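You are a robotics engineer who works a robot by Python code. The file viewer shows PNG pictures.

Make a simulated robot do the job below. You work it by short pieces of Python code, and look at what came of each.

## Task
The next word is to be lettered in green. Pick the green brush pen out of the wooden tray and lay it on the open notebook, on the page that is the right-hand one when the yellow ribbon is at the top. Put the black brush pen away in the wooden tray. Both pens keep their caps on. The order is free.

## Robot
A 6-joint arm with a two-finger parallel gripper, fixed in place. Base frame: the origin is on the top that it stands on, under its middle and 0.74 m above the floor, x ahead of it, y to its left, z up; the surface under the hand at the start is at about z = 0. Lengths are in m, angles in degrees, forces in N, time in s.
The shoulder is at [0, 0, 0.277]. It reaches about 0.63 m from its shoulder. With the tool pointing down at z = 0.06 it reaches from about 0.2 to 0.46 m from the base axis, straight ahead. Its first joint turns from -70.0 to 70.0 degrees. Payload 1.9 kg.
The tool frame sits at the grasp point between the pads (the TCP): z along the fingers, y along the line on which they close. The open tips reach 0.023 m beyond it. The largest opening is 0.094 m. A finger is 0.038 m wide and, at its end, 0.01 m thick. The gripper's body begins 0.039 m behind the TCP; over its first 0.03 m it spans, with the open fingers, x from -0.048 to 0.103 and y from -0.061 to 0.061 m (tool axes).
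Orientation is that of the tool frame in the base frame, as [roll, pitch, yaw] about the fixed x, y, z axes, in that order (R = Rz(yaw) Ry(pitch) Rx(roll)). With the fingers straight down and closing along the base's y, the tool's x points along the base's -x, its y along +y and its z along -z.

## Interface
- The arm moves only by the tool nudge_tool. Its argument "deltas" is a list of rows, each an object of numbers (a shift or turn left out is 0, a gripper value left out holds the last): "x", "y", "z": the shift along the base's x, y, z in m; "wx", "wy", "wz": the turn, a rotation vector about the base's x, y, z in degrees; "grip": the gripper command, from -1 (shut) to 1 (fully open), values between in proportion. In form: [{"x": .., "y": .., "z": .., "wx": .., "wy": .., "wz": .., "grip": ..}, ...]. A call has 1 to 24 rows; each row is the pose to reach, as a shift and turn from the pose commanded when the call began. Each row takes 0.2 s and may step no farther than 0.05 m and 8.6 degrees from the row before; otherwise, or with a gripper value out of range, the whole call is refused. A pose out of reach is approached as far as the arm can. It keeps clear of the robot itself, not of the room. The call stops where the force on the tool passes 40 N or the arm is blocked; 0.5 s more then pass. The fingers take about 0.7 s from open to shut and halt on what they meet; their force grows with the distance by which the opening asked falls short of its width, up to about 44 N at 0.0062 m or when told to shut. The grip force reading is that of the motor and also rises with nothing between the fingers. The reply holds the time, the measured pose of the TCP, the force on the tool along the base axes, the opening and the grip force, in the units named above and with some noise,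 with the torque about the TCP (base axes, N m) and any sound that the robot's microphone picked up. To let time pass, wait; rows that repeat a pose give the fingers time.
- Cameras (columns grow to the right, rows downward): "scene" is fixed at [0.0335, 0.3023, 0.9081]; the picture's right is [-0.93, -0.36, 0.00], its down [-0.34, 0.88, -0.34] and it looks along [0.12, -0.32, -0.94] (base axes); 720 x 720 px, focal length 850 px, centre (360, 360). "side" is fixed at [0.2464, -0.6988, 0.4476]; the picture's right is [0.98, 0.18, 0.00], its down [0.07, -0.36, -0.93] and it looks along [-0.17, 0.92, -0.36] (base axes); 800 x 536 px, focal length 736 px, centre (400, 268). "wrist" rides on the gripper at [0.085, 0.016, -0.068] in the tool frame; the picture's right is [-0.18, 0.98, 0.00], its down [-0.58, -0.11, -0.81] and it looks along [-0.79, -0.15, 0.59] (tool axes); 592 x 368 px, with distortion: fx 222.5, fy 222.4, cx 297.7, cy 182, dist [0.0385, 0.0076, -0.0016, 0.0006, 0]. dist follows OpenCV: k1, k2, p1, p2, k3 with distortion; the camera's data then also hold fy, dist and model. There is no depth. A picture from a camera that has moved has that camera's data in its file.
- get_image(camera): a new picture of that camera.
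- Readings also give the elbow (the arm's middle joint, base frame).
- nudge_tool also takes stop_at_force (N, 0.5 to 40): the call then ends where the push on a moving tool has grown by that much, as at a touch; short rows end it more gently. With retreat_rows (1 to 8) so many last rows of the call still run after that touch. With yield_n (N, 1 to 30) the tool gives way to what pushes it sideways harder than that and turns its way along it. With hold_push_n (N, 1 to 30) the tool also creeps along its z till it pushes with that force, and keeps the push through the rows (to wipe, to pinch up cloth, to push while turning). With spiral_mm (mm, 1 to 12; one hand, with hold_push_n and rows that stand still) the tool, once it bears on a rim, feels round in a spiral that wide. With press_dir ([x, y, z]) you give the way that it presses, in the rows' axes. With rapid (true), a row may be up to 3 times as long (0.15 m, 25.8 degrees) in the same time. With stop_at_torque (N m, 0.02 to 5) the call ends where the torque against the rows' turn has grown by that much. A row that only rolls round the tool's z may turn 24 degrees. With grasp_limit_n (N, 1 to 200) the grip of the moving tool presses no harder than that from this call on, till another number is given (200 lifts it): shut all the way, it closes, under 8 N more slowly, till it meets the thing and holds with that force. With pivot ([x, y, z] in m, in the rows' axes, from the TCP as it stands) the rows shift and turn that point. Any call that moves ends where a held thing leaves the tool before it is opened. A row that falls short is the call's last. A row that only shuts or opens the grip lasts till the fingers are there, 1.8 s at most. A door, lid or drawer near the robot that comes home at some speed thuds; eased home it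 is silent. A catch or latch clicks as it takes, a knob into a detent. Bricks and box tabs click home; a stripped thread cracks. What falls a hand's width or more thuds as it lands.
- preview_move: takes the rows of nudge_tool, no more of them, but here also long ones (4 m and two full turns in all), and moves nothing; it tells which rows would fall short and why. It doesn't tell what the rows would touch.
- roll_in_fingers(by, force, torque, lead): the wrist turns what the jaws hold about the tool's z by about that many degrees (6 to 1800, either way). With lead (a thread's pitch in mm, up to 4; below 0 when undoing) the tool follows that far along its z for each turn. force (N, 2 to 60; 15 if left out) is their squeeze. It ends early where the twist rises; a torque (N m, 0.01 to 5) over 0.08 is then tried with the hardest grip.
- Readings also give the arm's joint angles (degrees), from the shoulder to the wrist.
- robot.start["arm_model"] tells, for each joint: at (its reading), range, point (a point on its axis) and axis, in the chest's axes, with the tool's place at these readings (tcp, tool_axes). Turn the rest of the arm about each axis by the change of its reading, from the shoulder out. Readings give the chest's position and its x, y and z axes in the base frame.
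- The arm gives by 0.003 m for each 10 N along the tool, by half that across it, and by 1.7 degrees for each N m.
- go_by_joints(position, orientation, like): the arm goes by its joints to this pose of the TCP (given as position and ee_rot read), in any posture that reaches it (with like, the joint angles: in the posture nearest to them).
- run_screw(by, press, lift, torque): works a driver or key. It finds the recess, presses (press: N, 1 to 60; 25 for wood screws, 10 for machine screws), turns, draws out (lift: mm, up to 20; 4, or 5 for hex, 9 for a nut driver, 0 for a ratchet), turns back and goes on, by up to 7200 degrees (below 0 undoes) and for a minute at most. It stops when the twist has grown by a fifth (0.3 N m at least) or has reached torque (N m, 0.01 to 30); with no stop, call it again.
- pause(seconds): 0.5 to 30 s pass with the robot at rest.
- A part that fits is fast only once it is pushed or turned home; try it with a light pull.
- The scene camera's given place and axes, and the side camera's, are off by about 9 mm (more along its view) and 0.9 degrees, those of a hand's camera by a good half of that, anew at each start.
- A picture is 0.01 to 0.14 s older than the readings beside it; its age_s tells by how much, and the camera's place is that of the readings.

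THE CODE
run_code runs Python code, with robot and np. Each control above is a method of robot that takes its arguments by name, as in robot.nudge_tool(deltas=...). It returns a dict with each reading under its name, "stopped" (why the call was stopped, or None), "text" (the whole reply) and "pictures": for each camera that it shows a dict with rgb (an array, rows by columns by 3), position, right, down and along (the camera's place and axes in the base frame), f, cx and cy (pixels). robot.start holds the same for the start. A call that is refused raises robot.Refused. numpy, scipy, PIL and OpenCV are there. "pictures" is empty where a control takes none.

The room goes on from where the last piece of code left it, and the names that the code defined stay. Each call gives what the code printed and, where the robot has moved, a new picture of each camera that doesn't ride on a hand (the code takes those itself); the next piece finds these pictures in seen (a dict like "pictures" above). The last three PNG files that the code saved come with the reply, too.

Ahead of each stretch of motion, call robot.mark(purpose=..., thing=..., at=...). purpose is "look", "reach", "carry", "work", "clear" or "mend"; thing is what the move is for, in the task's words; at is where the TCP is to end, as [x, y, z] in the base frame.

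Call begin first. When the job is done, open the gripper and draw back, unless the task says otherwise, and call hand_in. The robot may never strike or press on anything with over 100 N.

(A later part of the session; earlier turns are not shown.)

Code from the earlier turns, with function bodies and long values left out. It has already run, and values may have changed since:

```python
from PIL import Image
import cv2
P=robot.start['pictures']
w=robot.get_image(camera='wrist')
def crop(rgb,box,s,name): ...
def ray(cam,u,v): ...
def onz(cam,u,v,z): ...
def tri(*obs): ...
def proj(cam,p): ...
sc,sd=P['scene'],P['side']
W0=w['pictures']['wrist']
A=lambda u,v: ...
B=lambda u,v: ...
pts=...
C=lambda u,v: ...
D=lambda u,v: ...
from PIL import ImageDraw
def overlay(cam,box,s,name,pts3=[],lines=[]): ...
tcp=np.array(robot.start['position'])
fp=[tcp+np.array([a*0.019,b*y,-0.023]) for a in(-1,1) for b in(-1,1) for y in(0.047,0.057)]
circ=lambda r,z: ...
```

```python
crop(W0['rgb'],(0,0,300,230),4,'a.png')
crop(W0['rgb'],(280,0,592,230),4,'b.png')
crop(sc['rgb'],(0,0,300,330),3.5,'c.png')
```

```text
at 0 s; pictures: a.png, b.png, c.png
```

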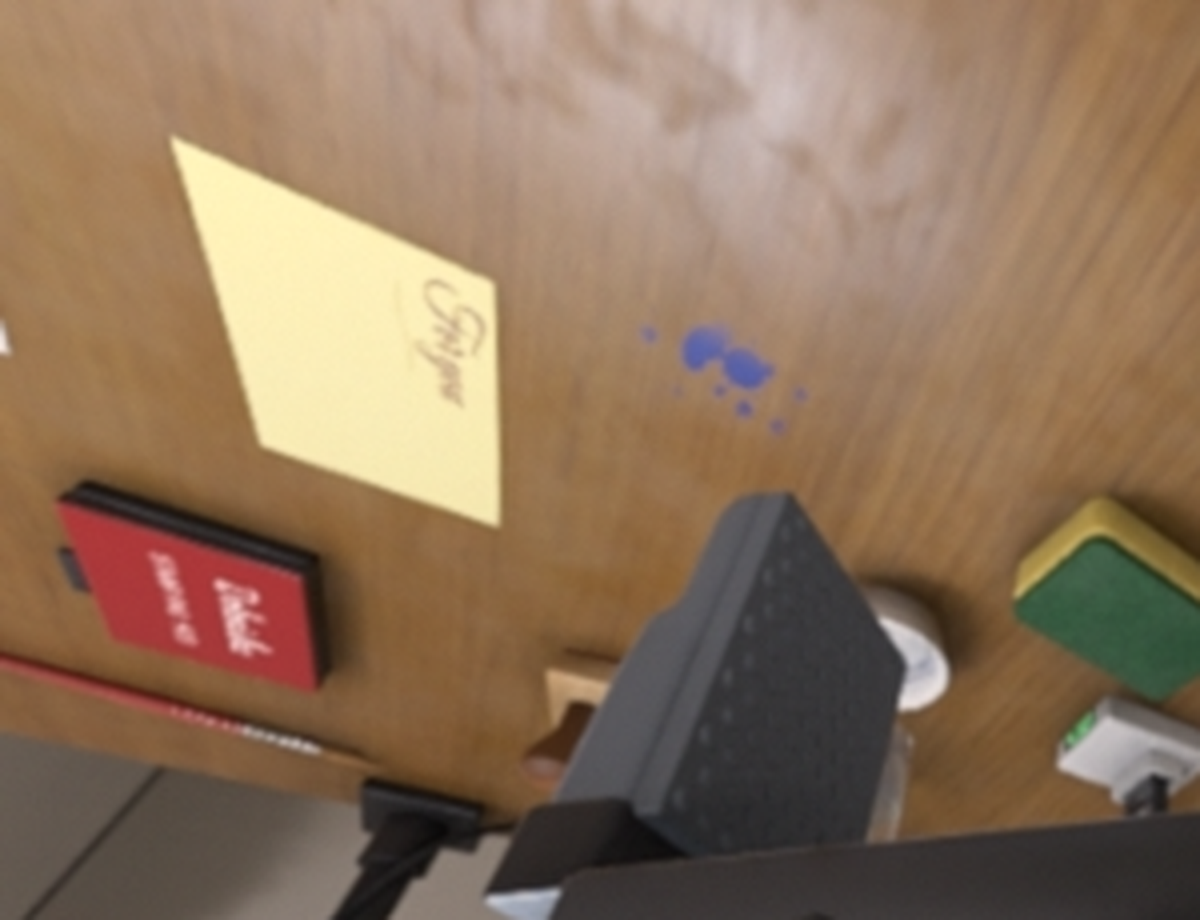

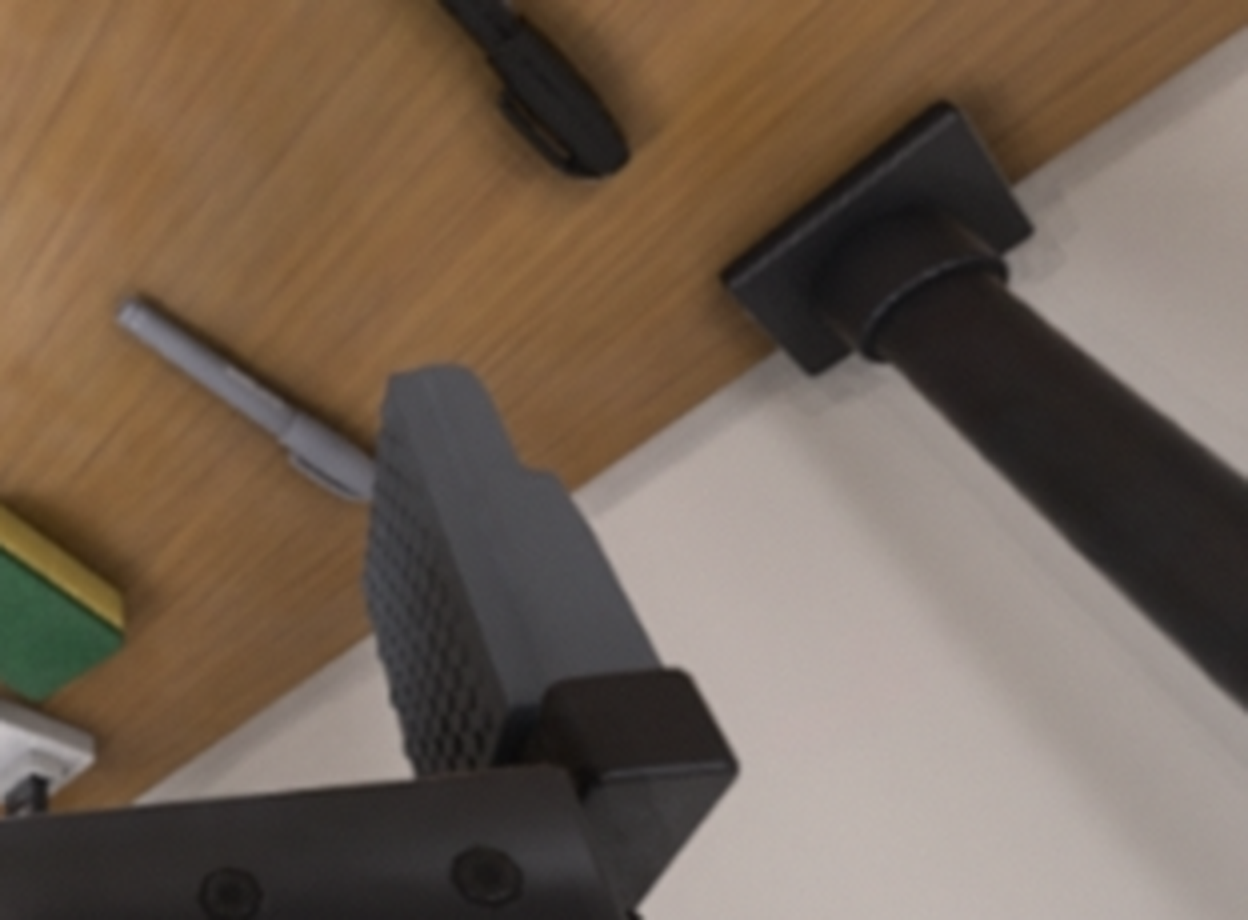

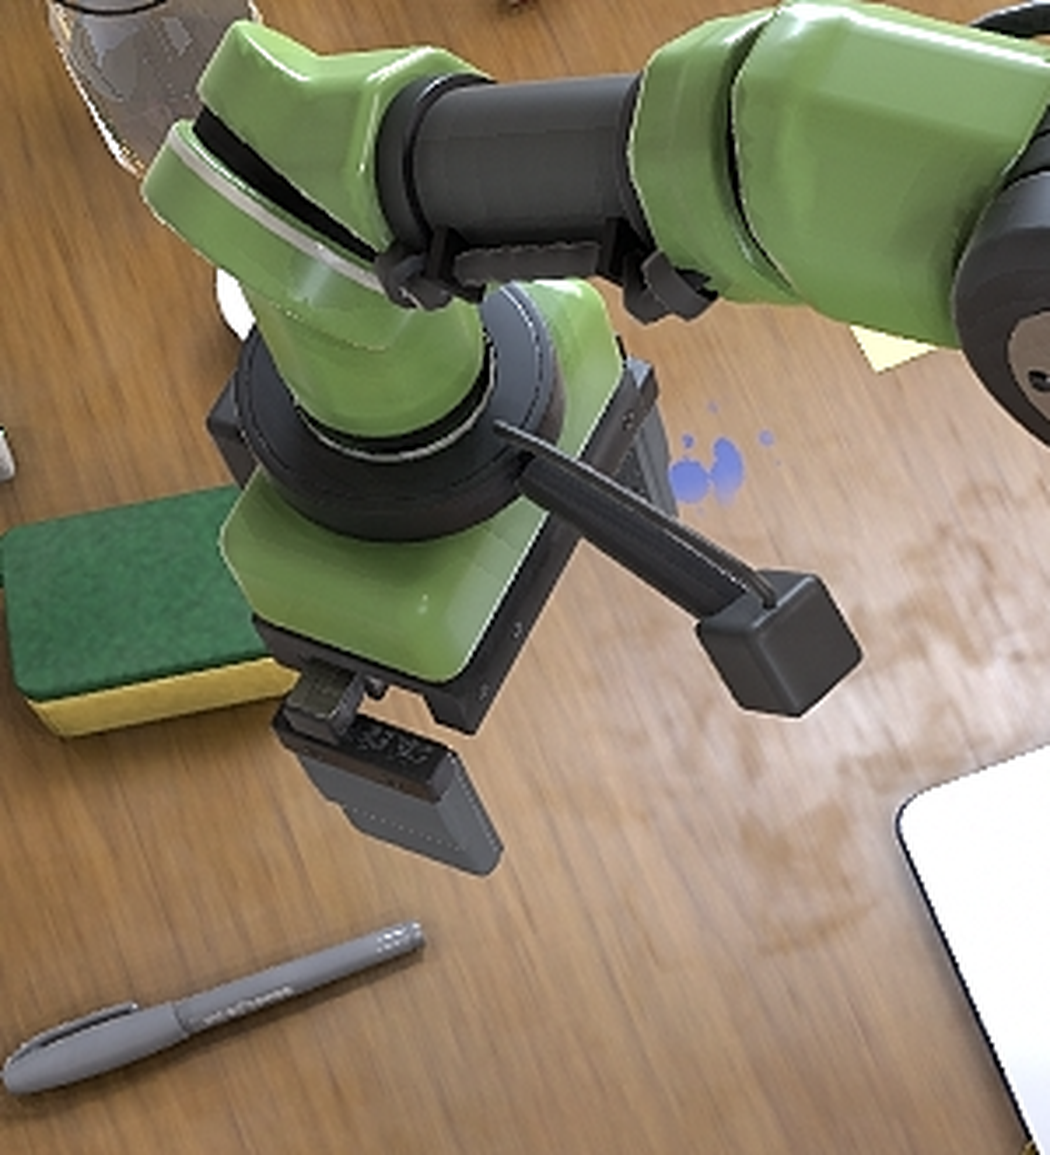

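```python
from scipy.optimize import least_squares
from scipy.spatial.transform import Rotation as Rot
def adj(cam,p):
    c=dict(cam); R=Rot.from_rotvec(p[3:6]).as_matrix()
    c['position']=np.array(cam['position'])+p[:3]
    M=np.array([cam['right'],cam['down'],cam['along']]).T
    U,_,Vt=np.linalg.svd(M); M=R@U@Vt
    c['right'],c['down'],c['along']=M.T
    return c
def Rtool(e): return Rot.from_euler('xyz',e,degrees=True).as_matrix()
def adjw(cam,p,R):
    # p in tool frame
    return adj(cam,np.r_[R@p[:3],R@p[3:6]])
R0=Rtool(robot.start['ee_rot'])
cS=lambda ox,oy,s:(lambda u,v:(ox+u/s,oy+v/s))
s1=cS(520,90,5); c1=cS(20,60,5); c2=cS(380,200,4); s2=cS(200,100,3.5); c3=cS(250,0,5); wa=cS(0,0,4); wb=cS(280,0,4); c4=cS(0,0,3.5)
T=lambda x,y,z:tcp+R0@np.array([x,y,z])
known=[('sd',s1(530,893),T(.019,-.0572,.023)),('sd',s1(752,905),T(-.019,-.0572,.023)),('sd',s1(481,716),T(.019,.0472,.023)),
('sc',c1(620,912),T(.019,.0472,.023)),('sc',c1(597,955),T(.019,.0572,.023)),('sc',c1(410,886),T(-.019,.0572,.023)),
('w',wa(790,492),T(.019,-.0472,.023)),('w',wa(905,660),T(-.019,-.0472,.023)),('w',wb(390,375),T(.019,.0472,.023)),('w',wb(362,580),T(-.019,.0472,.023))]
free={k:{'sc':a,'sd':b} for k,(a,b) in pts.items()}
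free['blk_cap']['w']=wb(612,170); free['blk_joint']['w']=wb(503,40); free['gry_tail']['w']=wb(126,311)
free['gry_joint']={'sc':c4(180,1018),'sd':B(1168,532),'w':wb(290,430)}
free['ink1']={'sc':c4(767,438),'w':wa(649,334)}
free['ink2']={'sc':c4(689,481),'w':wa(745,369)}
free['ink3']={'sc':c4(713,408),'w':wa(678,392)}
free['note']={'sc':c4(878,372),'w':wa(495,282)}
free['clampA']={'sc':A(32,553),'sd':B(994,312),'w':wb(724,279)}
free['clampB']={'sc':A(76,701),'sd':B(866,257),'w':wb(948,103)}
zprior={'ink1':(0,.001),'ink2':(0,.001),'ink3':(0,.001),'note':(0,.001),'blk_tail':(.005,.002),'gry_tail':(.005,.002),'blk_joint':(.007,.002),'gry_joint':(.007,.002),'blk_cap':(.007,.002),'gry_cap':(.007,.002)}
top_sd=[s2(*q) for q in [(87,985),(200,1076),(330,1094),(470,1079),(600,1018),(637,945),(600,882),(120,910)]]
bot_sd=[s2(*q) for q in [(110,1140),(200,1198),(300,1218)]]
top_sc=[c2(*q) for q in [(77,720),(160,530),(220,475),(103,860),(200,985),(300,1043),(600,1017),(700,917),(740,815)]]
names=list(free)
X0=[]
cams0={'sc':sc,'sd':sd,'w':W0}
for k in names:
    X0.append(tri(*[(cams0[c],*uv) for c,uv in free[k].items()])[0])
def unpack(x):
    return {'sc':adj(sc,x[:6]),'sd':adj(sd,x[6:12]),'w':adjw(W0,x[12:18],R0)}
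def res(x):
    cams=unpack(x); r=[]
    r+=list(x[:3]/.007)+list(x[3:6]/np.radians(.7))+list(x[6:9]/.007)+list(x[9:12]/np.radians(.7))+list(x[12:15]/.004)+list(x[15:18]/np.radians(.4))
    a,b,rad,h=x[18:22]
    for c,uv,p in known: r+=list((proj(cams[c],p)-uv)/(2 if c=='w' else 1.))
    r+=list((proj(cams['sc'],[0.0072*a,a,.277])-c2(530,565))/1.)
    r+=list((proj(cams['sd'],[-0.0072*a,-a,.277])-s2(283,273))/1.)
    r+=list((proj(cams['sc'],[.1600+.0072*b,-.0012+b,.481])-c3(349,565))/2.)
    for uv in top_sd: r.append((np.linalg.norm(onz(cams['sd'],*uv,h)[:2])-rad)/.0015)
    for uv in bot_sd: r.append((np.linalg.norm(onz(cams['sd'],*uv,0)[:2])-rad)/.0015)
    for uv in top_sc: r.append((np.linalg.norm(onz(cams['sc'],*uv,h)[:2])-rad)/.001)
    for i,k in enumerate(names):
        p=x[22+3*i:25+3*i]
        for c,uv in free[k].items(): r+=list((proj(cams[c],p)-uv)/1.2)
        if k in zprior: r.append((p[2]-zprior[k][0])/zprior[k][1])
    return np.array(r)
x0=np.r_[np.zeros(18),.04,.04,.09,.04,np.ravel(X0)]
sol=least_squares(res,x0,loss='soft_l1',x_scale=.01)
x=sol.x
print(sol.cost,len(sol.fun))
for i in range(3): print(x[6*i:6*i+3],np.degrees(x[6*i+3:6*i+6]))
print(x[18:22])
print(np.round(sol.fun,1))
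L={k:x[22+3*i:25+3*i] for i,k in enumerate(names)}
for k in L: print(k,L[k])
cams=unpack(x); xcal=x.copy()
```

```text
20.094837496689568 182
[ 0.0039 -0.0068 -0.0079] [1.0756 1.3851 0.2607]
[-0.0023 -0.008   0.0035] [0.4003 0.1862 0.1544]
[ 0.002   0.0045 -0.0081] [-0.0381  0.0268 -0.1928]
[0.0383 0.032  0.0881 0.0432]
[ 0.6 -1.  -1.1  1.5  2.   0.4 -0.3 -1.1  0.5  0.6  0.3  0.2  0.5  1.1
 -2.  -0.1  0.1 -0.5  0.5  0.2  0.1  0.3  0.3 -0.2  1.1 -0.1  0.7  0.7
 -0.4  0.   0.8 -0.9  1.3  0.3 -0.6 -0.5 -0.3  1.3 -0.5 -0.3 -0.6 -0.2
 -0.7 -0.3 -0.1 -0.8 -0.3  0.9  1.2  0.3 -0.1  0.5  0.5 -0.3 -0.2  0.
 -0.9  0.4  0.4 -0.1 -0.2 -0.5 -0.3  0.2 -0.  -0.2 -0.1 -0.4 -0.7 -0.4
 -0.4 -0.4  0.3  0.2 -0.1  0.  -0.9 -0.3 -1.2 -0.  -0.2  0.  -0.2 -0.4
 -0.3  0.2 -0.7 -0.5 -0.8 -0.9 -0.3 -0.2 -0.3  0.1 -0.1  0.5  0.2  0.6
 -0.1  0.5  0.1  0.9 -0.1  0.2  0.1  0.3 -0.1 -0.2 -0.1 -0.2  0.1  0.3
  0.1  0.6 -0.1 -0.1 -0.  -0.2  0.   0.5  0.1  0.8 -0.1  0.3  0.1  0.3
 -0.   0.   0.   0.  -0.   0.   0.   0.  -0.  -0.4 -0.1 -0.6  0.   0.
  0.   0.  -0.  -0.4 -0.1  0.1 -0.6 -0.8 -0.8 -0.4  0.   0.3 -0.2  0.3
 -0.  -0.   0.2 -0.2  0.2 -0.   0.2  0.1  0.   0.2 -0.  -0.2  0.4 -0.4
  0.3 -0.1 -0.  -0.3 -0.3  0.6  0.6  0.4  0.1 -0.4 -0.2  1.1  0.8  0.5]
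blk_tail [0.319  0.0631 0.0036]
blk_cap [0.4171 0.1604 0.0071]
blk_joint [0.3763 0.1202 0.0065]
gry_tail [0.432  0.0068 0.0032]
gry_cap [0.5319 0.1041 0.0068]
grn_tail [0.2933 0.1923 0.009 ]
grn_cap [0.2168 0.307  0.0117]
grn_joint [0.2474 0.2589 0.0109]
pink_tail [0.3363 0.2406 0.0083]
pink_cap [0.2345 0.3364 0.0107]
blue_tail [0.2496 0.1569 0.0084]
blue_cap [0.1568 0.2616 0.0098]
trayA [0.228  0.1157 0.0113]
trayB [0.3644 0.2527 0.0143]
trayC [0.2529 0.3641 0.0132]
trayD [0.1161 0.2291 0.0125]
spine_top [0.2049 0.0097 0.0057]
gry_joint [0.4902 0.0639 0.0062]
ink1 [ 0.4069 -0.2097 -0.    ]
ink2 [ 0.4249 -0.1837 -0.    ]
ink3 [ 0.4295 -0.2142 -0.    ]
note [ 0.3821 -0.2489 -0.0001]
clampA [0.4616 0.2082 0.0073]
clampB [0.4217 0.2499 0.0055]
at 0 s; pictures: none, as the robot has not moved
```

```python
scC,sdC=cams['sc'],cams['sd']
nb={}
for k,(a,b) in {'TR':(C(84,243),D(1236,535)),'TL':(C(420,1025),D(563,78)),'spine_top':(C(252,620),D(855,290))}.items():
    p,e=tri((scC,*a),(sdC,*b)); print(k,p,np.round(e,4),onz(scC,*a,.01),onz(sdC,*b,.01)); nb[k]=p
print('spine bottom',onz(sdC,*D(226,537),.006))
print('right edge', onz(sdC,*D(1215,553),.010),onz(sdC,*D(765,780),.010), 'scene',onz(scC,*C(130,226),.01),onz(scC,*C(540,79),.01))
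print('bottom edge', onz(sdC,*D(450,780),.010))
cmd={'p':np.array([0.3492,-0.0025,0.2359]),'R':Rtool([180,0,180])}
def Ryaw(y): return Rtool([180,0,y])
def gcmd(gap): return float(np.clip(gap/0.0472-1,-1,1))
def row(p,R,g=None,base=None):
    base=base or cmd
    d=np.array(p)-base['p']; wv=np.degrees(Rot.from_matrix(R@base['R'].T).as_rotvec())
    r=dict(x=float(d[0]),y=float(d[1]),z=float(d[2]),wx=float(wv[0]),wy=float(wv[1]),wz=float(wv[2]))
    if g is not None: r['grip']=float(g)
    return r
poses=[([.26,.2425,.10],303.7),([.26,.2425,.029],303.7),([.26,.2425,.11],303.7),([.25,.05,.12],265),([.19,-.105,.10],224),([.19,-.105,.034],224),([.19,-.105,.10],224),([.362,.106,.10],224.8),([.362,.106,.024],224.8),([.362,.106,.10],224.8),([.255,.235,.10],313),([.255,.235,.03],313)]
r=robot.preview_move(deltas=[row(p,Ryaw(y)) for p,y in poses])
print(r['text'])
```

```text
TR [ 0.3054 -0.0909  0.0107] [0.0014 0.0014] [ 0.307  -0.0913  0.01  ] [ 0.3041 -0.0905  0.01  ]
TL [0.1046 0.1128 0.0088] [0.001 0.001] [0.1055 0.1132 0.01  ] [0.104  0.1103 0.01  ]
spine_top [0.2044 0.0097 0.0057] [0.0001 0.0001] [0.2037 0.0111 0.01  ] [0.2047 0.0027 0.01  ]
spine bottom [ 0.0622 -0.1305  0.006 ]
right edge [ 0.2989 -0.0986  0.01  ] [ 0.2012 -0.1962  0.01  ] scene [ 0.2954 -0.1027  0.01  ] [ 0.1885 -0.2058  0.01  ]
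bottom edge [ 0.1346 -0.2086  0.01  ]
every row is in reach
at 0 s; pictures: scene, side
```

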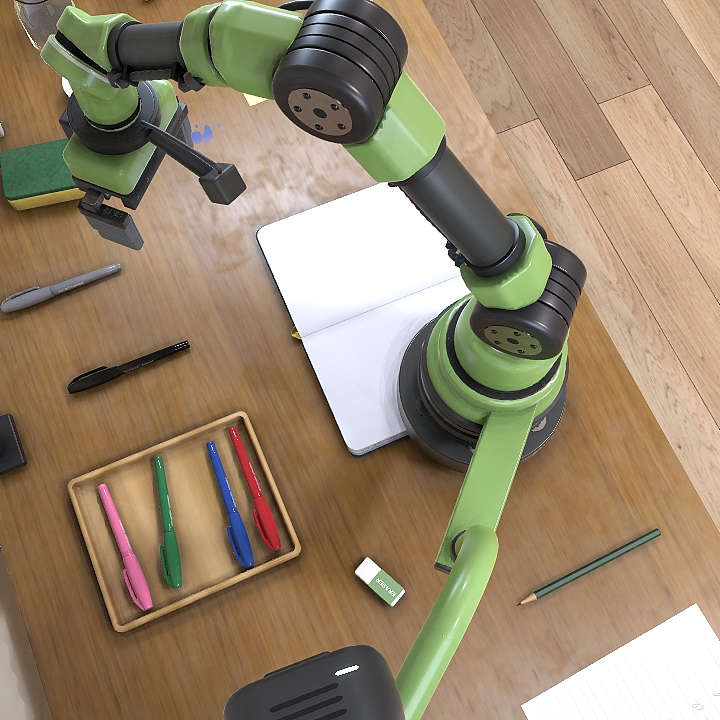

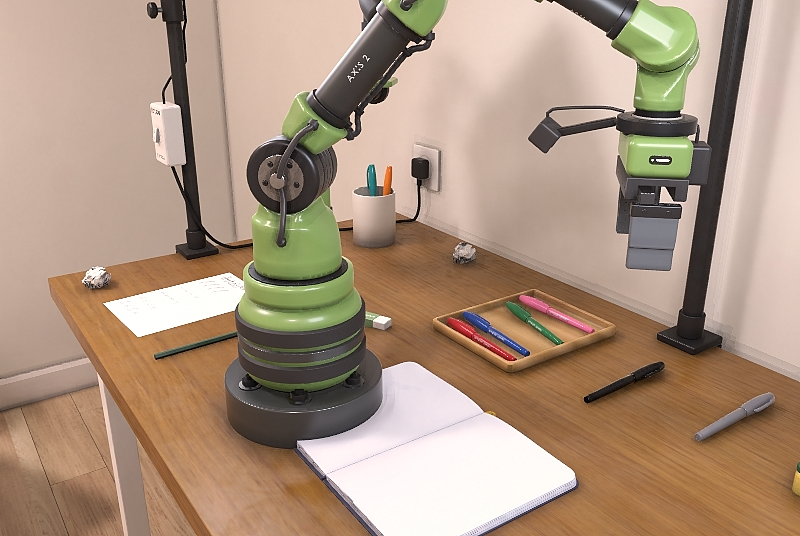

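```python
from scipy.interpolate import CubicSpline
cmd['yaw']=180.; cmd['g']=1.0
def ease(t): return 0.5-0.5*np.cos(np.pi*t)
def ease2(t): return 0.5*ease(t)+0.5*t
def bez(ctrl,t):
    c=np.array(ctrl,float)
    while len(c)>1: c=(1-t)*c[:-1]+t*c[1:]
    return c[0]
def mkrows(ps,yaws,gs):
    rows=[row(p,Ryaw(y),g) for p,y,g in zip(ps,yaws,gs)]
    pp=np.vstack([cmd['p'],ps]); yy=np.r_[cmd['yaw'],yaws]
    print('max step',np.linalg.norm(np.diff(pp,axis=0),axis=1).max().round(4),np.abs(np.diff(yy)).max().round(2))
    return rows
def run(ps,yaws,gs,**kw):
    r=robot.nudge_tool(deltas=mkrows(ps,yaws,gs),**kw)
    print(r['text'])
    if r['stopped'] is None:
        cmd['p']=np.array(ps[-1],float); cmd['yaw']=float(yaws[-1]); cmd['R']=Ryaw(yaws[-1])
    else:
        cmd['p']=np.array(r['position'],float); cmd['yaw']=float(r['ee_rot'][2]%360); cmd['R']=Ryaw(cmd['yaw'])
    if gs[-1] is not None: cmd['g']=gs[-1]
    return r
gt,gc=L['grn_tail'],L['grn_cap']
u=(gc-gt)[:2]; u/=np.linalg.norm(u)
G=gt[:2]+u*0.060; yawG=np.degrees(np.arctan2(u[1],u[0]))+180
print(G,yawG)
end=np.r_[G,0.085]
n=20; ts=[ease2((i+1)/n) for i in range(n)]
ctrl=[cmd['p'],np.r_[G[0]+0.03,G[1]-0.03,0.19],end]
ps=[bez(ctrl,t) for t in ts]
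yaws=[180+(yawG-180)*t for t in ts]
g1=gcmd(0.038)
gs=[1+(g1-1)*min(1,t*1.3) for t in ts]
robot.mark(purpose='reach',thing='green brush pen',at=[float(G[0]),float(G[1]),0.029])
r1=run(ps,yaws,gs)
W1=robot.get_image(camera='wrist')['pictures']['wrist']
crop(W1['rgb'],(0,0,592,368),2.2,'a.png')
```

```text
[0.26   0.2422] 303.7056981728475
max step 0.0212 7.93
time_s: 4.5
position: [0.2587, 0.243, 0.087]
ee_rot: [179.9, 0.0, -56.4]
force: [0.0, -0.2, 0.0]
moment: [-0.03, 0.01, 0.02]
finger_gap: 0.0381
grip_force: 0.0
joint angles: [-43.2, 54.1, 0.0, 92.2, -10.0, 39.2, -90.7]
elbow: [0.1605, 0.1549, 0.4086]
joints allow a turn about the tool's z of: [260.0, -80.0]
chest position: [0.0009, 0.0005, 0.2767]
chest axes: [[1.0, 0.0, 0.0], [0.0, 1.0, 0.0], [0.0, 0.0, 1.0]]
at 4 s; pictures: scene, side, a.png
```

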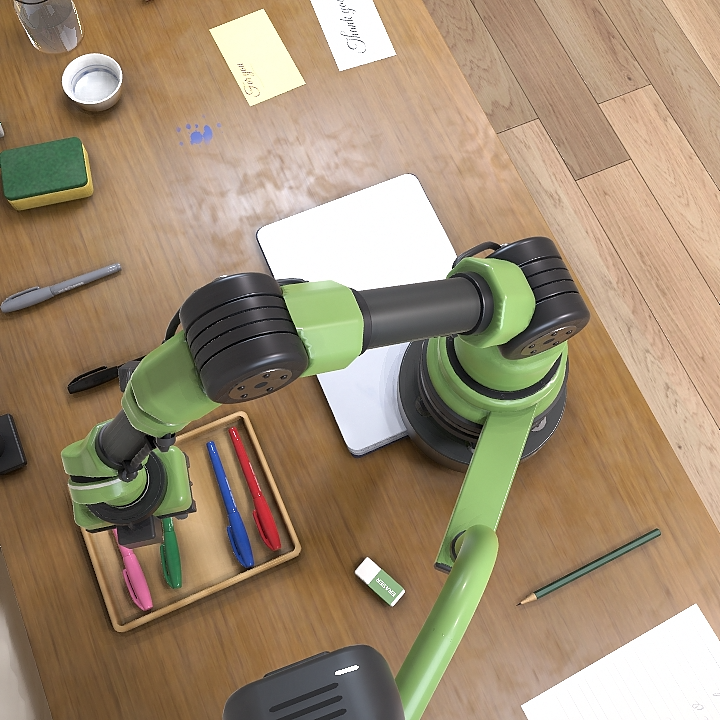

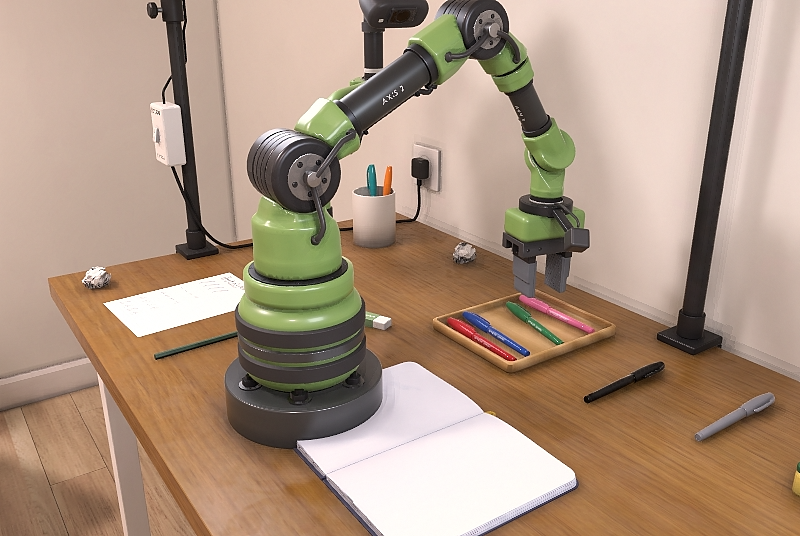

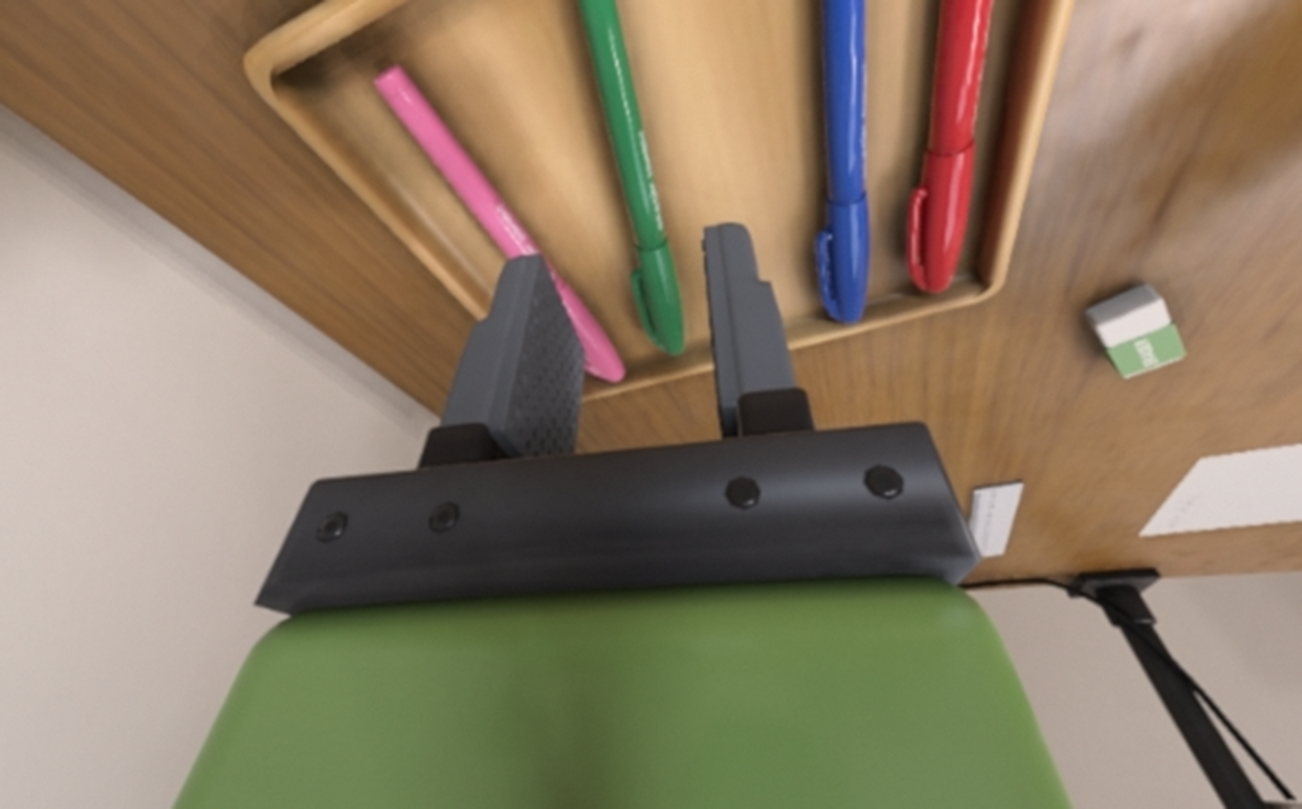

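```python
S1=seen['side']; SC1=seen['scene']
crop(W1['rgb'],(200,0,470,200),4.5,'a.png')
overlay(dict(sdC,rgb=S1['rgb']),(480,210,640,370),7,'b.png',[np.array(r1['position'])+Rtool(r1['ee_rot'])@np.array([a*.019,b*y,.023]) for a in(-1,1) for b in(-1,1) for y in(.019,.029)])
W1c=adjw(W1,xcal[12:18],Rtool(r1['ee_rot']))
overlay(W1c,(100,0,500,230),3,'c.png',list(L.values())+[np.array(r1['position'])+Rtool(r1['ee_rot'])@np.array([a*.019,b*y,.023]) for a in(-1,1) for b in(-1,1) for y in(.019,)],[[gt+(gc-gt)*t for t in np.linspace(0,1,10)]])
print(W1['position'],r1['position'])
```

```text
[0.294  0.1634 0.1562] [0.2587, 0.243, 0.087]
at 4 s; pictures: a.png, b.png, c.png
```

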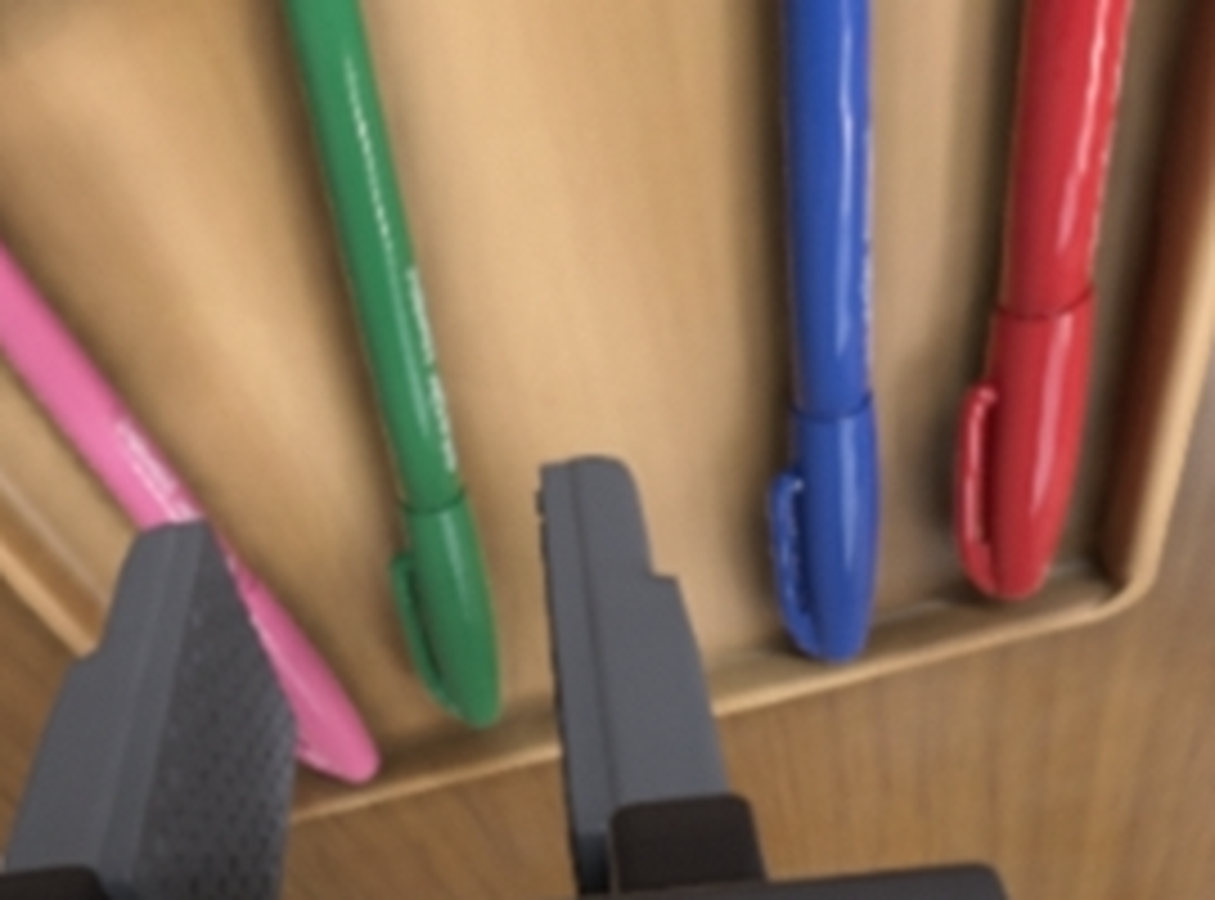

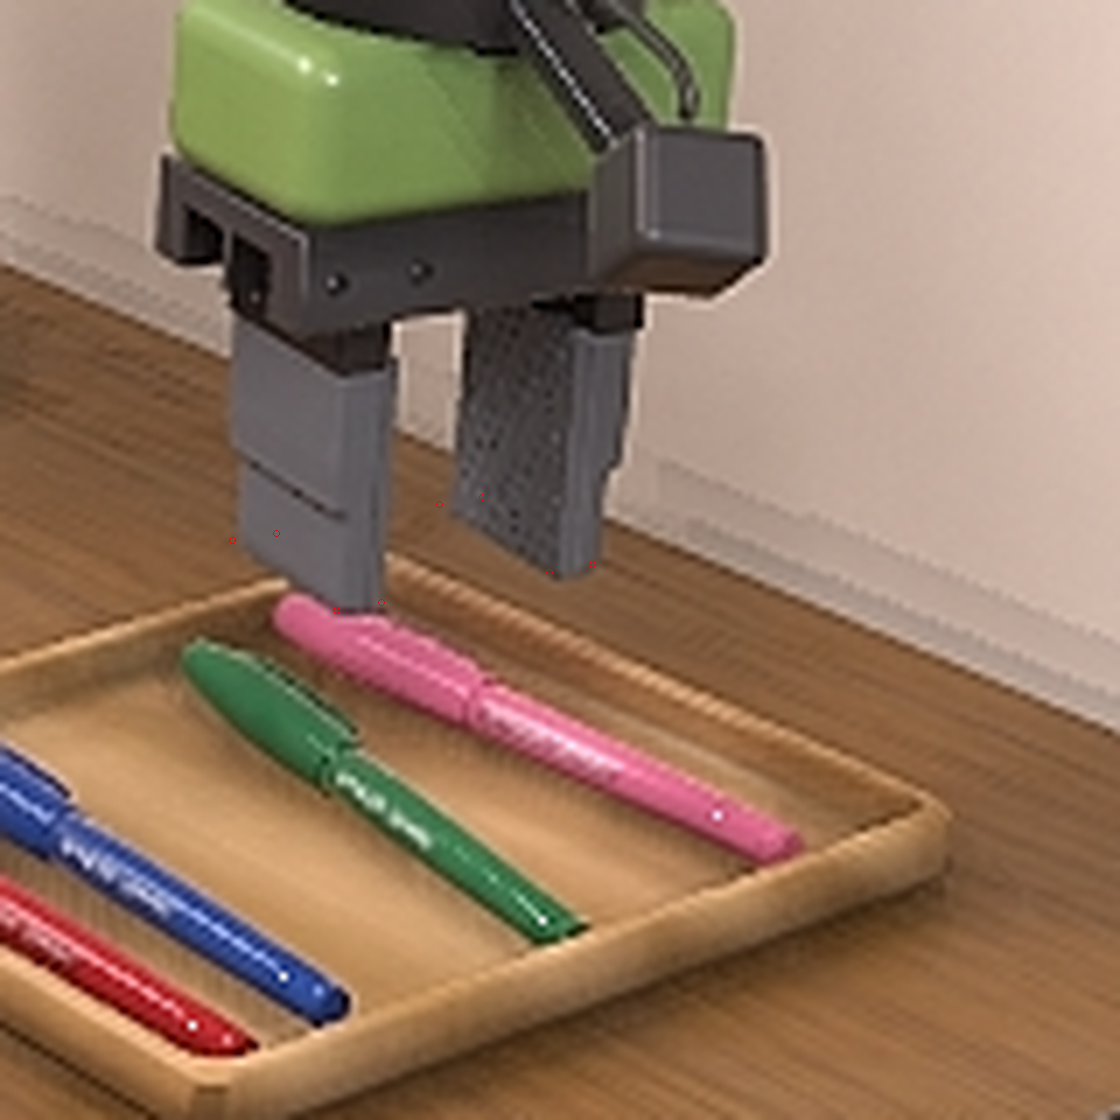

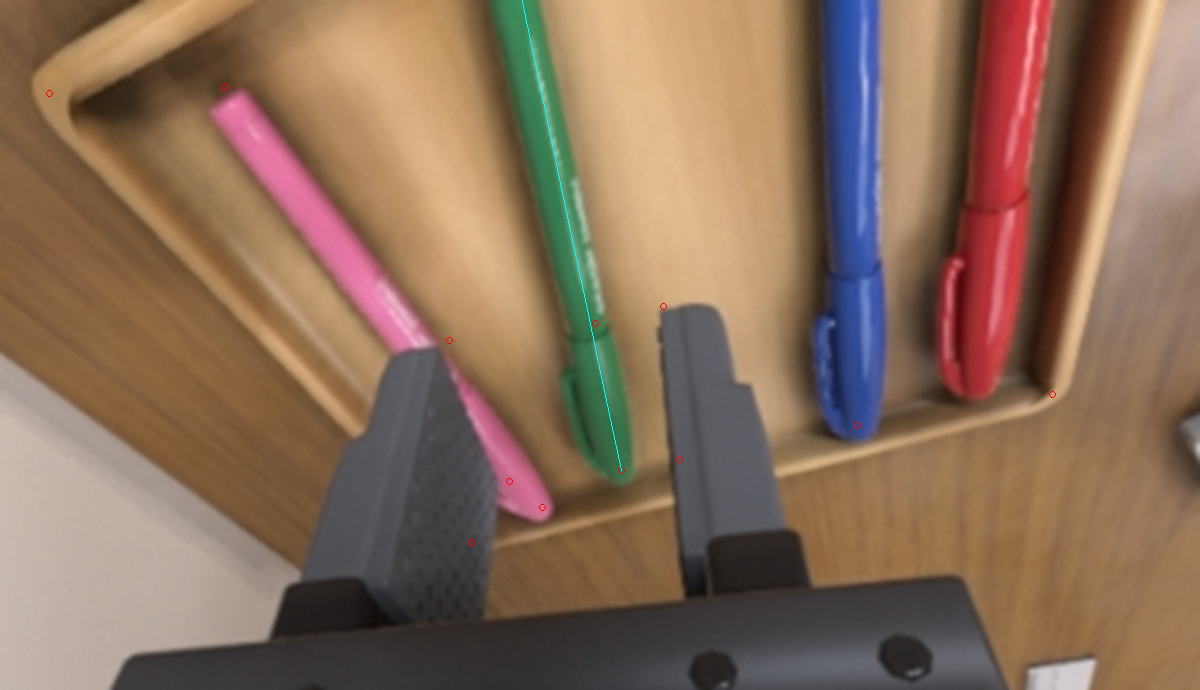

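```python
for i in range(3):
    Wt=robot.get_image(camera='wrist')['pictures']['wrist']; print(Wt['position'])
R1=Rtool(r1['ee_rot']); p1=np.array(r1['position'])
wc=cS(200,0,4.5); wd=cS(100,0,3); s3=cS(480,210,7)
T1=lambda x,y,z:p1+R1@np.array([x,y,z])
known+= [('w1',wc(207,519),T1(.019,-.019,.023)),('w1',wc(541,466),T1(.019,.019,.023)),('w1',wc(297,720),T1(-.019,-.019,.023)),
 ('sd',s3(239,548),T1(-.019,.029,.023)),('sd',s3(385,608),T1(.019,.019,.023)),('sd',s3(452,515),T1(-.019,-.019,.023)),('sd',s3(558,580),T1(.019,-.019,.023)),('sd',s3(600,572),T1(.019,-.029,.023))]
free['pink_tail']['w1']=wd(227,99); free['pink_cap']['w1']=wd(543,514); free['grn_joint']['w1']=wc(434,497); free['grn_cap']['w1']=wc(482,717)
free['blue_cap']['w1']=wc(833,652); free['trayB']['w1']=wd(48,82); free['trayD']['w1']=wd(1058,392)
free['blue_joint']={'sc':A(703,849),'sd':B(277,239),'w1':wc(832,403)}
free['red_joint']={'sc':A(778,800),'sd':B(222,264),'w1':wc(1043,300)}
free['red_cap']={'sc':A(830,957),'sd':B(137,210),'w1':wc(1012,590)}
names=list(free); cams0['w1']=W1
X0=[tri(*[(cams0[c],*uv) for c,uv in free[k].items()])[0] for k in names]
def unpack(x):
    return {'sc':adj(sc,x[:6]),'sd':adj(sd,x[6:12]),'w':adjw(W0,x[12:18],R0),'w1':adjw(W1,x[12:18],R1)}
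def res(x):
    cams=unpack(x); r=[]
    r+=list(x[:3]/.007)+list(x[3:6]/np.radians(.7))+list(x[6:9]/.007)+list(x[9:12]/np.radians(.7))+list(x[12:15]/.004)+list(x[15:18]/np.radians(.4))
    a,b,rad,h=x[18:22]
    for c,uv,p in known: r+=list((proj(cams[c],p)-uv)/(2 if c[0]=='w' else 1.))
    r+=list((proj(cams['sc'],[0.0072*a,a,.277])-c2(530,565))/1.)
    r+=list((proj(cams['sd'],[-0.0072*a,-a,.277])-s2(283,273))/1.)
    r+=list((proj(cams['sc'],[.1600+.0072*b,-.0012+b,.481])-c3(349,565))/2.)
    for uv in top_sd: r.append((np.linalg.norm(onz(cams['sd'],*uv,h)[:2])-rad)/.0015)
    for uv in bot_sd: r.append((np.linalg.norm(onz(cams['sd'],*uv,0)[:2])-rad)/.0015)
    for uv in top_sc: r.append((np.linalg.norm(onz(cams['sc'],*uv,h)[:2])-rad)/.001)
    for i,k in enumerate(names):
        p=x[22+3*i:25+3*i]
        for c,uv in free[k].items(): r+=list((proj(cams[c],p)-uv)/1.2)
        if k in zprior: r.append((p[2]-zprior[k][0])/zprior[k][1])
    return np.array(r)
sol=least_squares(res,np.r_[xcal[:22],np.ravel(X0)],loss='soft_l1',x_scale=.01)
x=sol.x; print(sol.cost,len(sol.fun))
for i in range(3): print(x[6*i:6*i+3],np.degrees(x[6*i+3:6*i+6]))
L={k:x[22+3*i:25+3*i] for i,k in enumerate(names)}
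for k in L: print(k,L[k])
cams=unpack(x); xcal=x.copy(); scC,sdC=cams['sc'],cams['sd']
for uv in [(323,0),(375,250),(425,470)]: print('axis',onz(cams['w1'],*wc(*uv),.010))
print('width',np.linalg.norm(onz(cams['w1'],*wc(345,250),.01)-onz(cams['w1'],*wc(411,240),.01)))
```

```text
[0.294  0.1634 0.1562]
[0.294  0.1634 0.1562]
[0.294  0.1634 0.1562]
31.575053922629188 230
[ 0.0038 -0.0098 -0.0069] [1.2749 1.4332 0.4006]
[ 0.0002 -0.0085  0.001 ] [0.6002 0.2536 0.3294]
[ 0.0022  0.0052 -0.0082] [-0.0992  0.0688 -0.3265]
blk_tail [0.3186 0.0641 0.0039]
blk_cap [0.4164 0.1616 0.0074]
blk_joint [0.3757 0.1214 0.0069]
gry_tail [0.4317 0.0081 0.0033]
gry_cap [0.5313 0.1055 0.007 ]
grn_tail [0.2925 0.1931 0.0099]
grn_cap [0.2156 0.3075 0.0134]
grn_joint [0.2469 0.2599 0.0119]
pink_tail [0.335  0.2416 0.0092]
pink_cap [0.233  0.3369 0.0126]
blue_tail [0.2489 0.1576 0.0091]
blue_cap [0.1558 0.2623 0.0116]
trayA [0.2275 0.1163 0.012 ]
trayB [0.3646 0.252  0.0124]
trayC [0.2517 0.3647 0.0148]
trayD [0.1156 0.2272 0.0136]
spine_top [0.2047 0.0104 0.0059]
gry_joint [0.4897 0.0653 0.0064]
ink1 [ 0.4068 -0.2081 -0.    ]
ink2 [ 0.4248 -0.1821 -0.    ]
ink3 [ 0.4295 -0.2125 -0.    ]
note [ 0.3821 -0.2473 -0.0001]
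clampA [0.4607 0.2094 0.0081]
clampB [0.4207 0.251  0.0064]
blue_joint [0.194  0.2184 0.0116]
red_joint [0.1758 0.194  0.0106]
red_cap [0.1371 0.2352 0.013 ]
axis [0.2867 0.2026 0.01  ]
axis [0.2711 0.2265 0.01  ]
axis [0.2504 0.257  0.01  ]
width 0.009733367725355845
at 4 s; pictures: none, as the robot has not moved
```

```python
n=7; ts=[ease((i+1)/n) for i in range(n)]
p0=cmd['p'].copy(); pe=p0+np.array([0.0,0.0,-0.056])
r2=run([p0+(pe-p0)*t for t in ts],[cmd['yaw']]*n,[None]*n)
W2=robot.get_image(camera='wrist')['pictures']['wrist']
crop(W2['rgb'],(130,0,470,230),3.5,'a.png')
```

```text
max step 0.0125 0.0
time_s: 6.3
position: [0.2594, 0.242, 0.0296]
ee_rot: [179.9, 0.0, -56.4]
force: [-1.4, -0.5, 0.2]
moment: [0.0, 0.01, -0.03]
finger_gap: 0.0381
grip_force: 0.0
joint angles: [-43.1, 64.3, 0.0, 89.0, -7.8, 31.0, -88.6]
elbow: [0.1781, 0.1635, 0.3649]
joints allow a turn about the tool's z of: [260.0, -80.0]
chest position: [0.0009, 0.0005, 0.2767]
chest axes: [[1.0, 0.0, 0.0], [0.0, 1.0, 0.0], [0.0, 0.0, 1.0]]
at 6 s; pictures: scene, side, a.png
```

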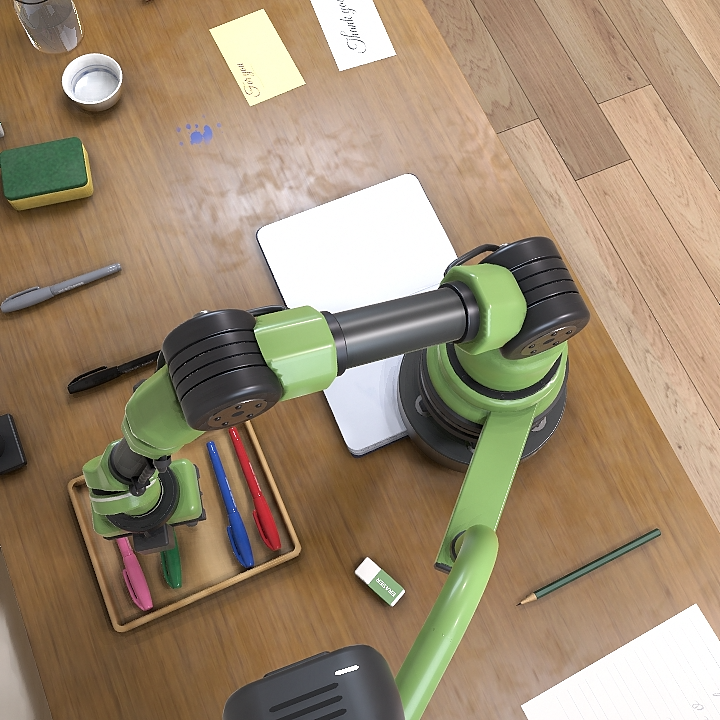

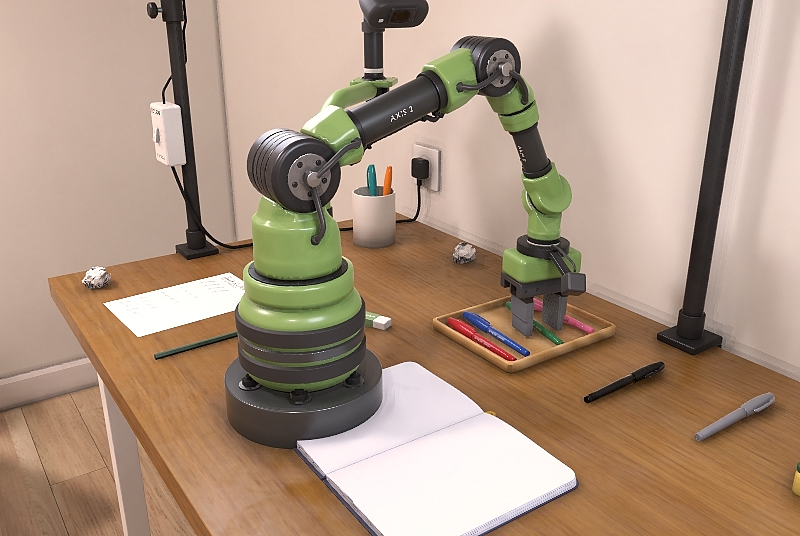

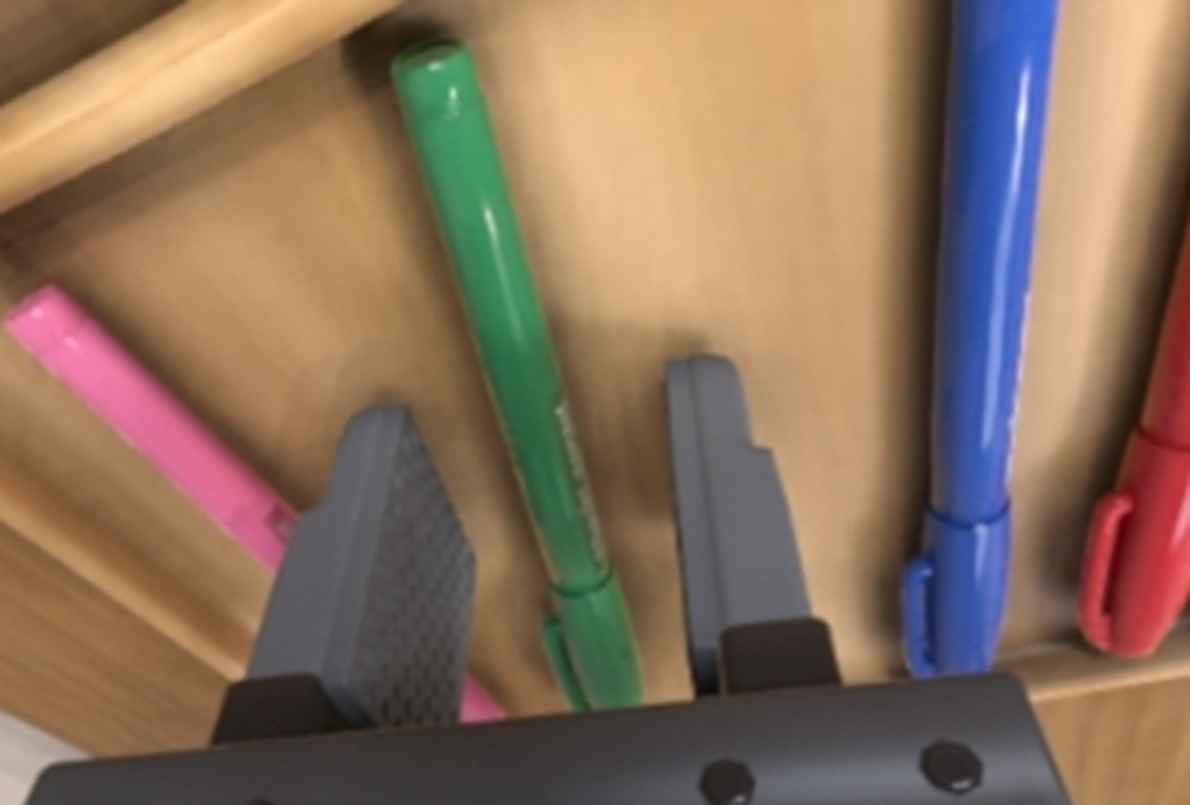

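```python
W2c=adjw(W2,xcal[12:18],Rtool(r2['ee_rot'])); we=cS(130,0,3.5)
print('joint',tri((cams['w1'],*wc(434,497)),(W2c,*we(584,577))))
print('bluejoint',tri((cams['w1'],*wc(832,403)),(W2c,*we(967,507))))
print('tail',tri((scC,*A(473,680)),(W2c,*we(430,62))))
r3=run([cmd['p']],[cmd['yaw']],[-1.0],grasp_limit_n=16)
W3=robot.get_image(camera='wrist')['pictures']['wrist']
crop(W3['rgb'],(130,0,470,230),3.5,'a.png')
```

```text
joint (array([0.2463, 0.2629, 0.0078]), [8.113688351637382e-05, 8.11368835164876e-05])
bluejoint (array([0.1913, 0.2205, 0.0069]), [9.436341597981837e-05, 9.436341597986118e-05])
tail (array([0.294 , 0.193 , 0.0077]), [0.00020729398461694524, 0.00020729398461690452])
max step 0.0 0.0
time_s: 8.4
position: [0.2596, 0.242, 0.0295]
ee_rot: [179.9, 0.0, -56.4]
force: [0.1, 0.3, -0.4]
mean force: [-0.03, 0.07, 0.03]
moment: [-0.03, 0.03, 0.01]
finger_gap: 0.0096
grip_force: 15.8
joint angles: [-43.1, 64.3, 0.0, 89.0, -7.8, 31.0, -88.6]
elbow: [0.1781, 0.1635, 0.3649]
joints allow a turn about the tool's z of: [260.0, -80.0]
chest position: [0.0009, 0.0005, 0.2767]
chest axes: [[1.0, 0.0, 0.0], [0.0, 1.0, 0.0], [0.0, 0.0, 1.0]]
at 8 s; pictures: scene, side, a.png
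```

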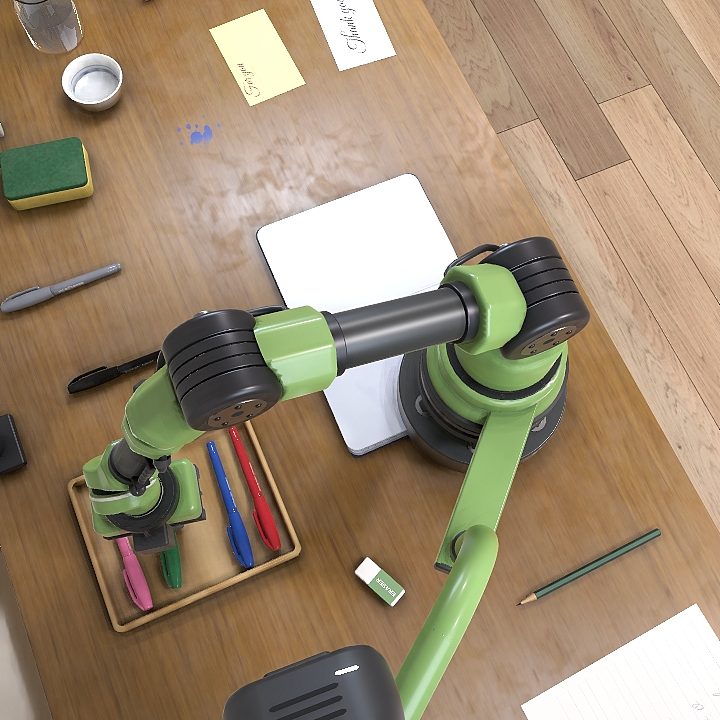

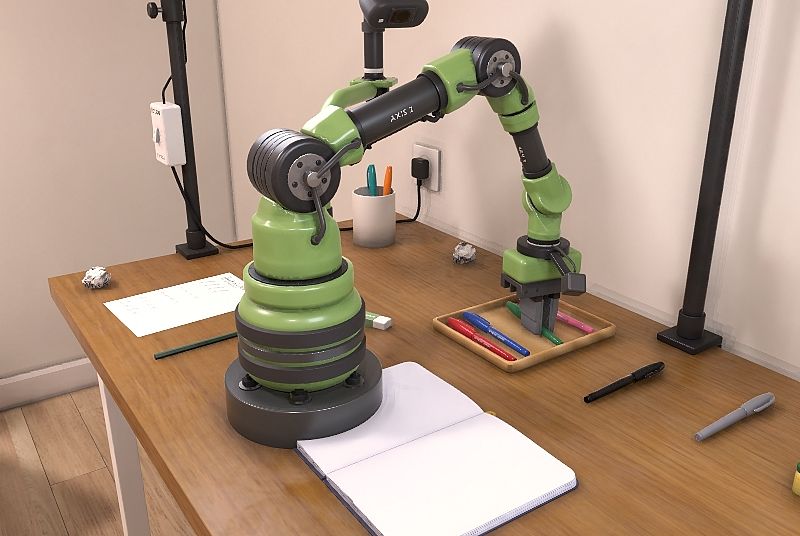

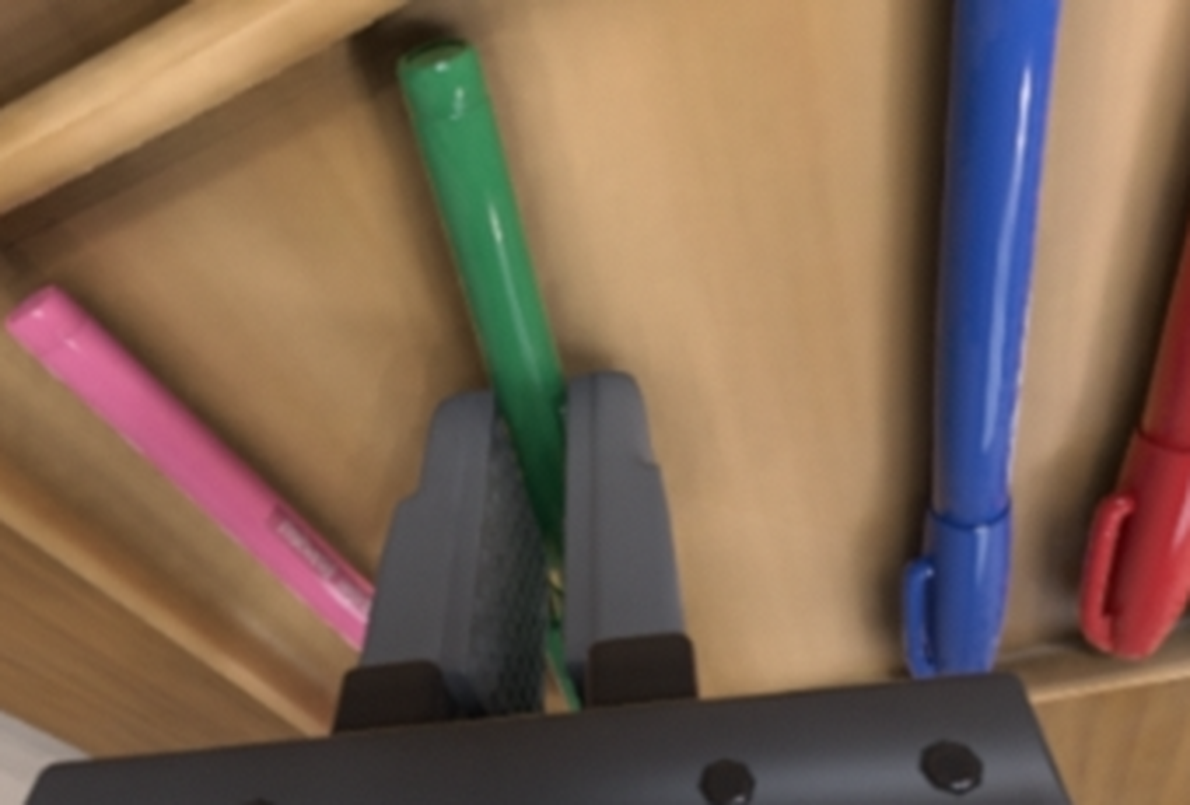

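```python
crop(seen['side']['rgb'],(490,280,590,360),11,'a.png')
crop(seen['scene']['rgb'],(240,160,480,320),4.5,'b.png')
```

```text
at 8 s; pictures: a.png, b.png
```

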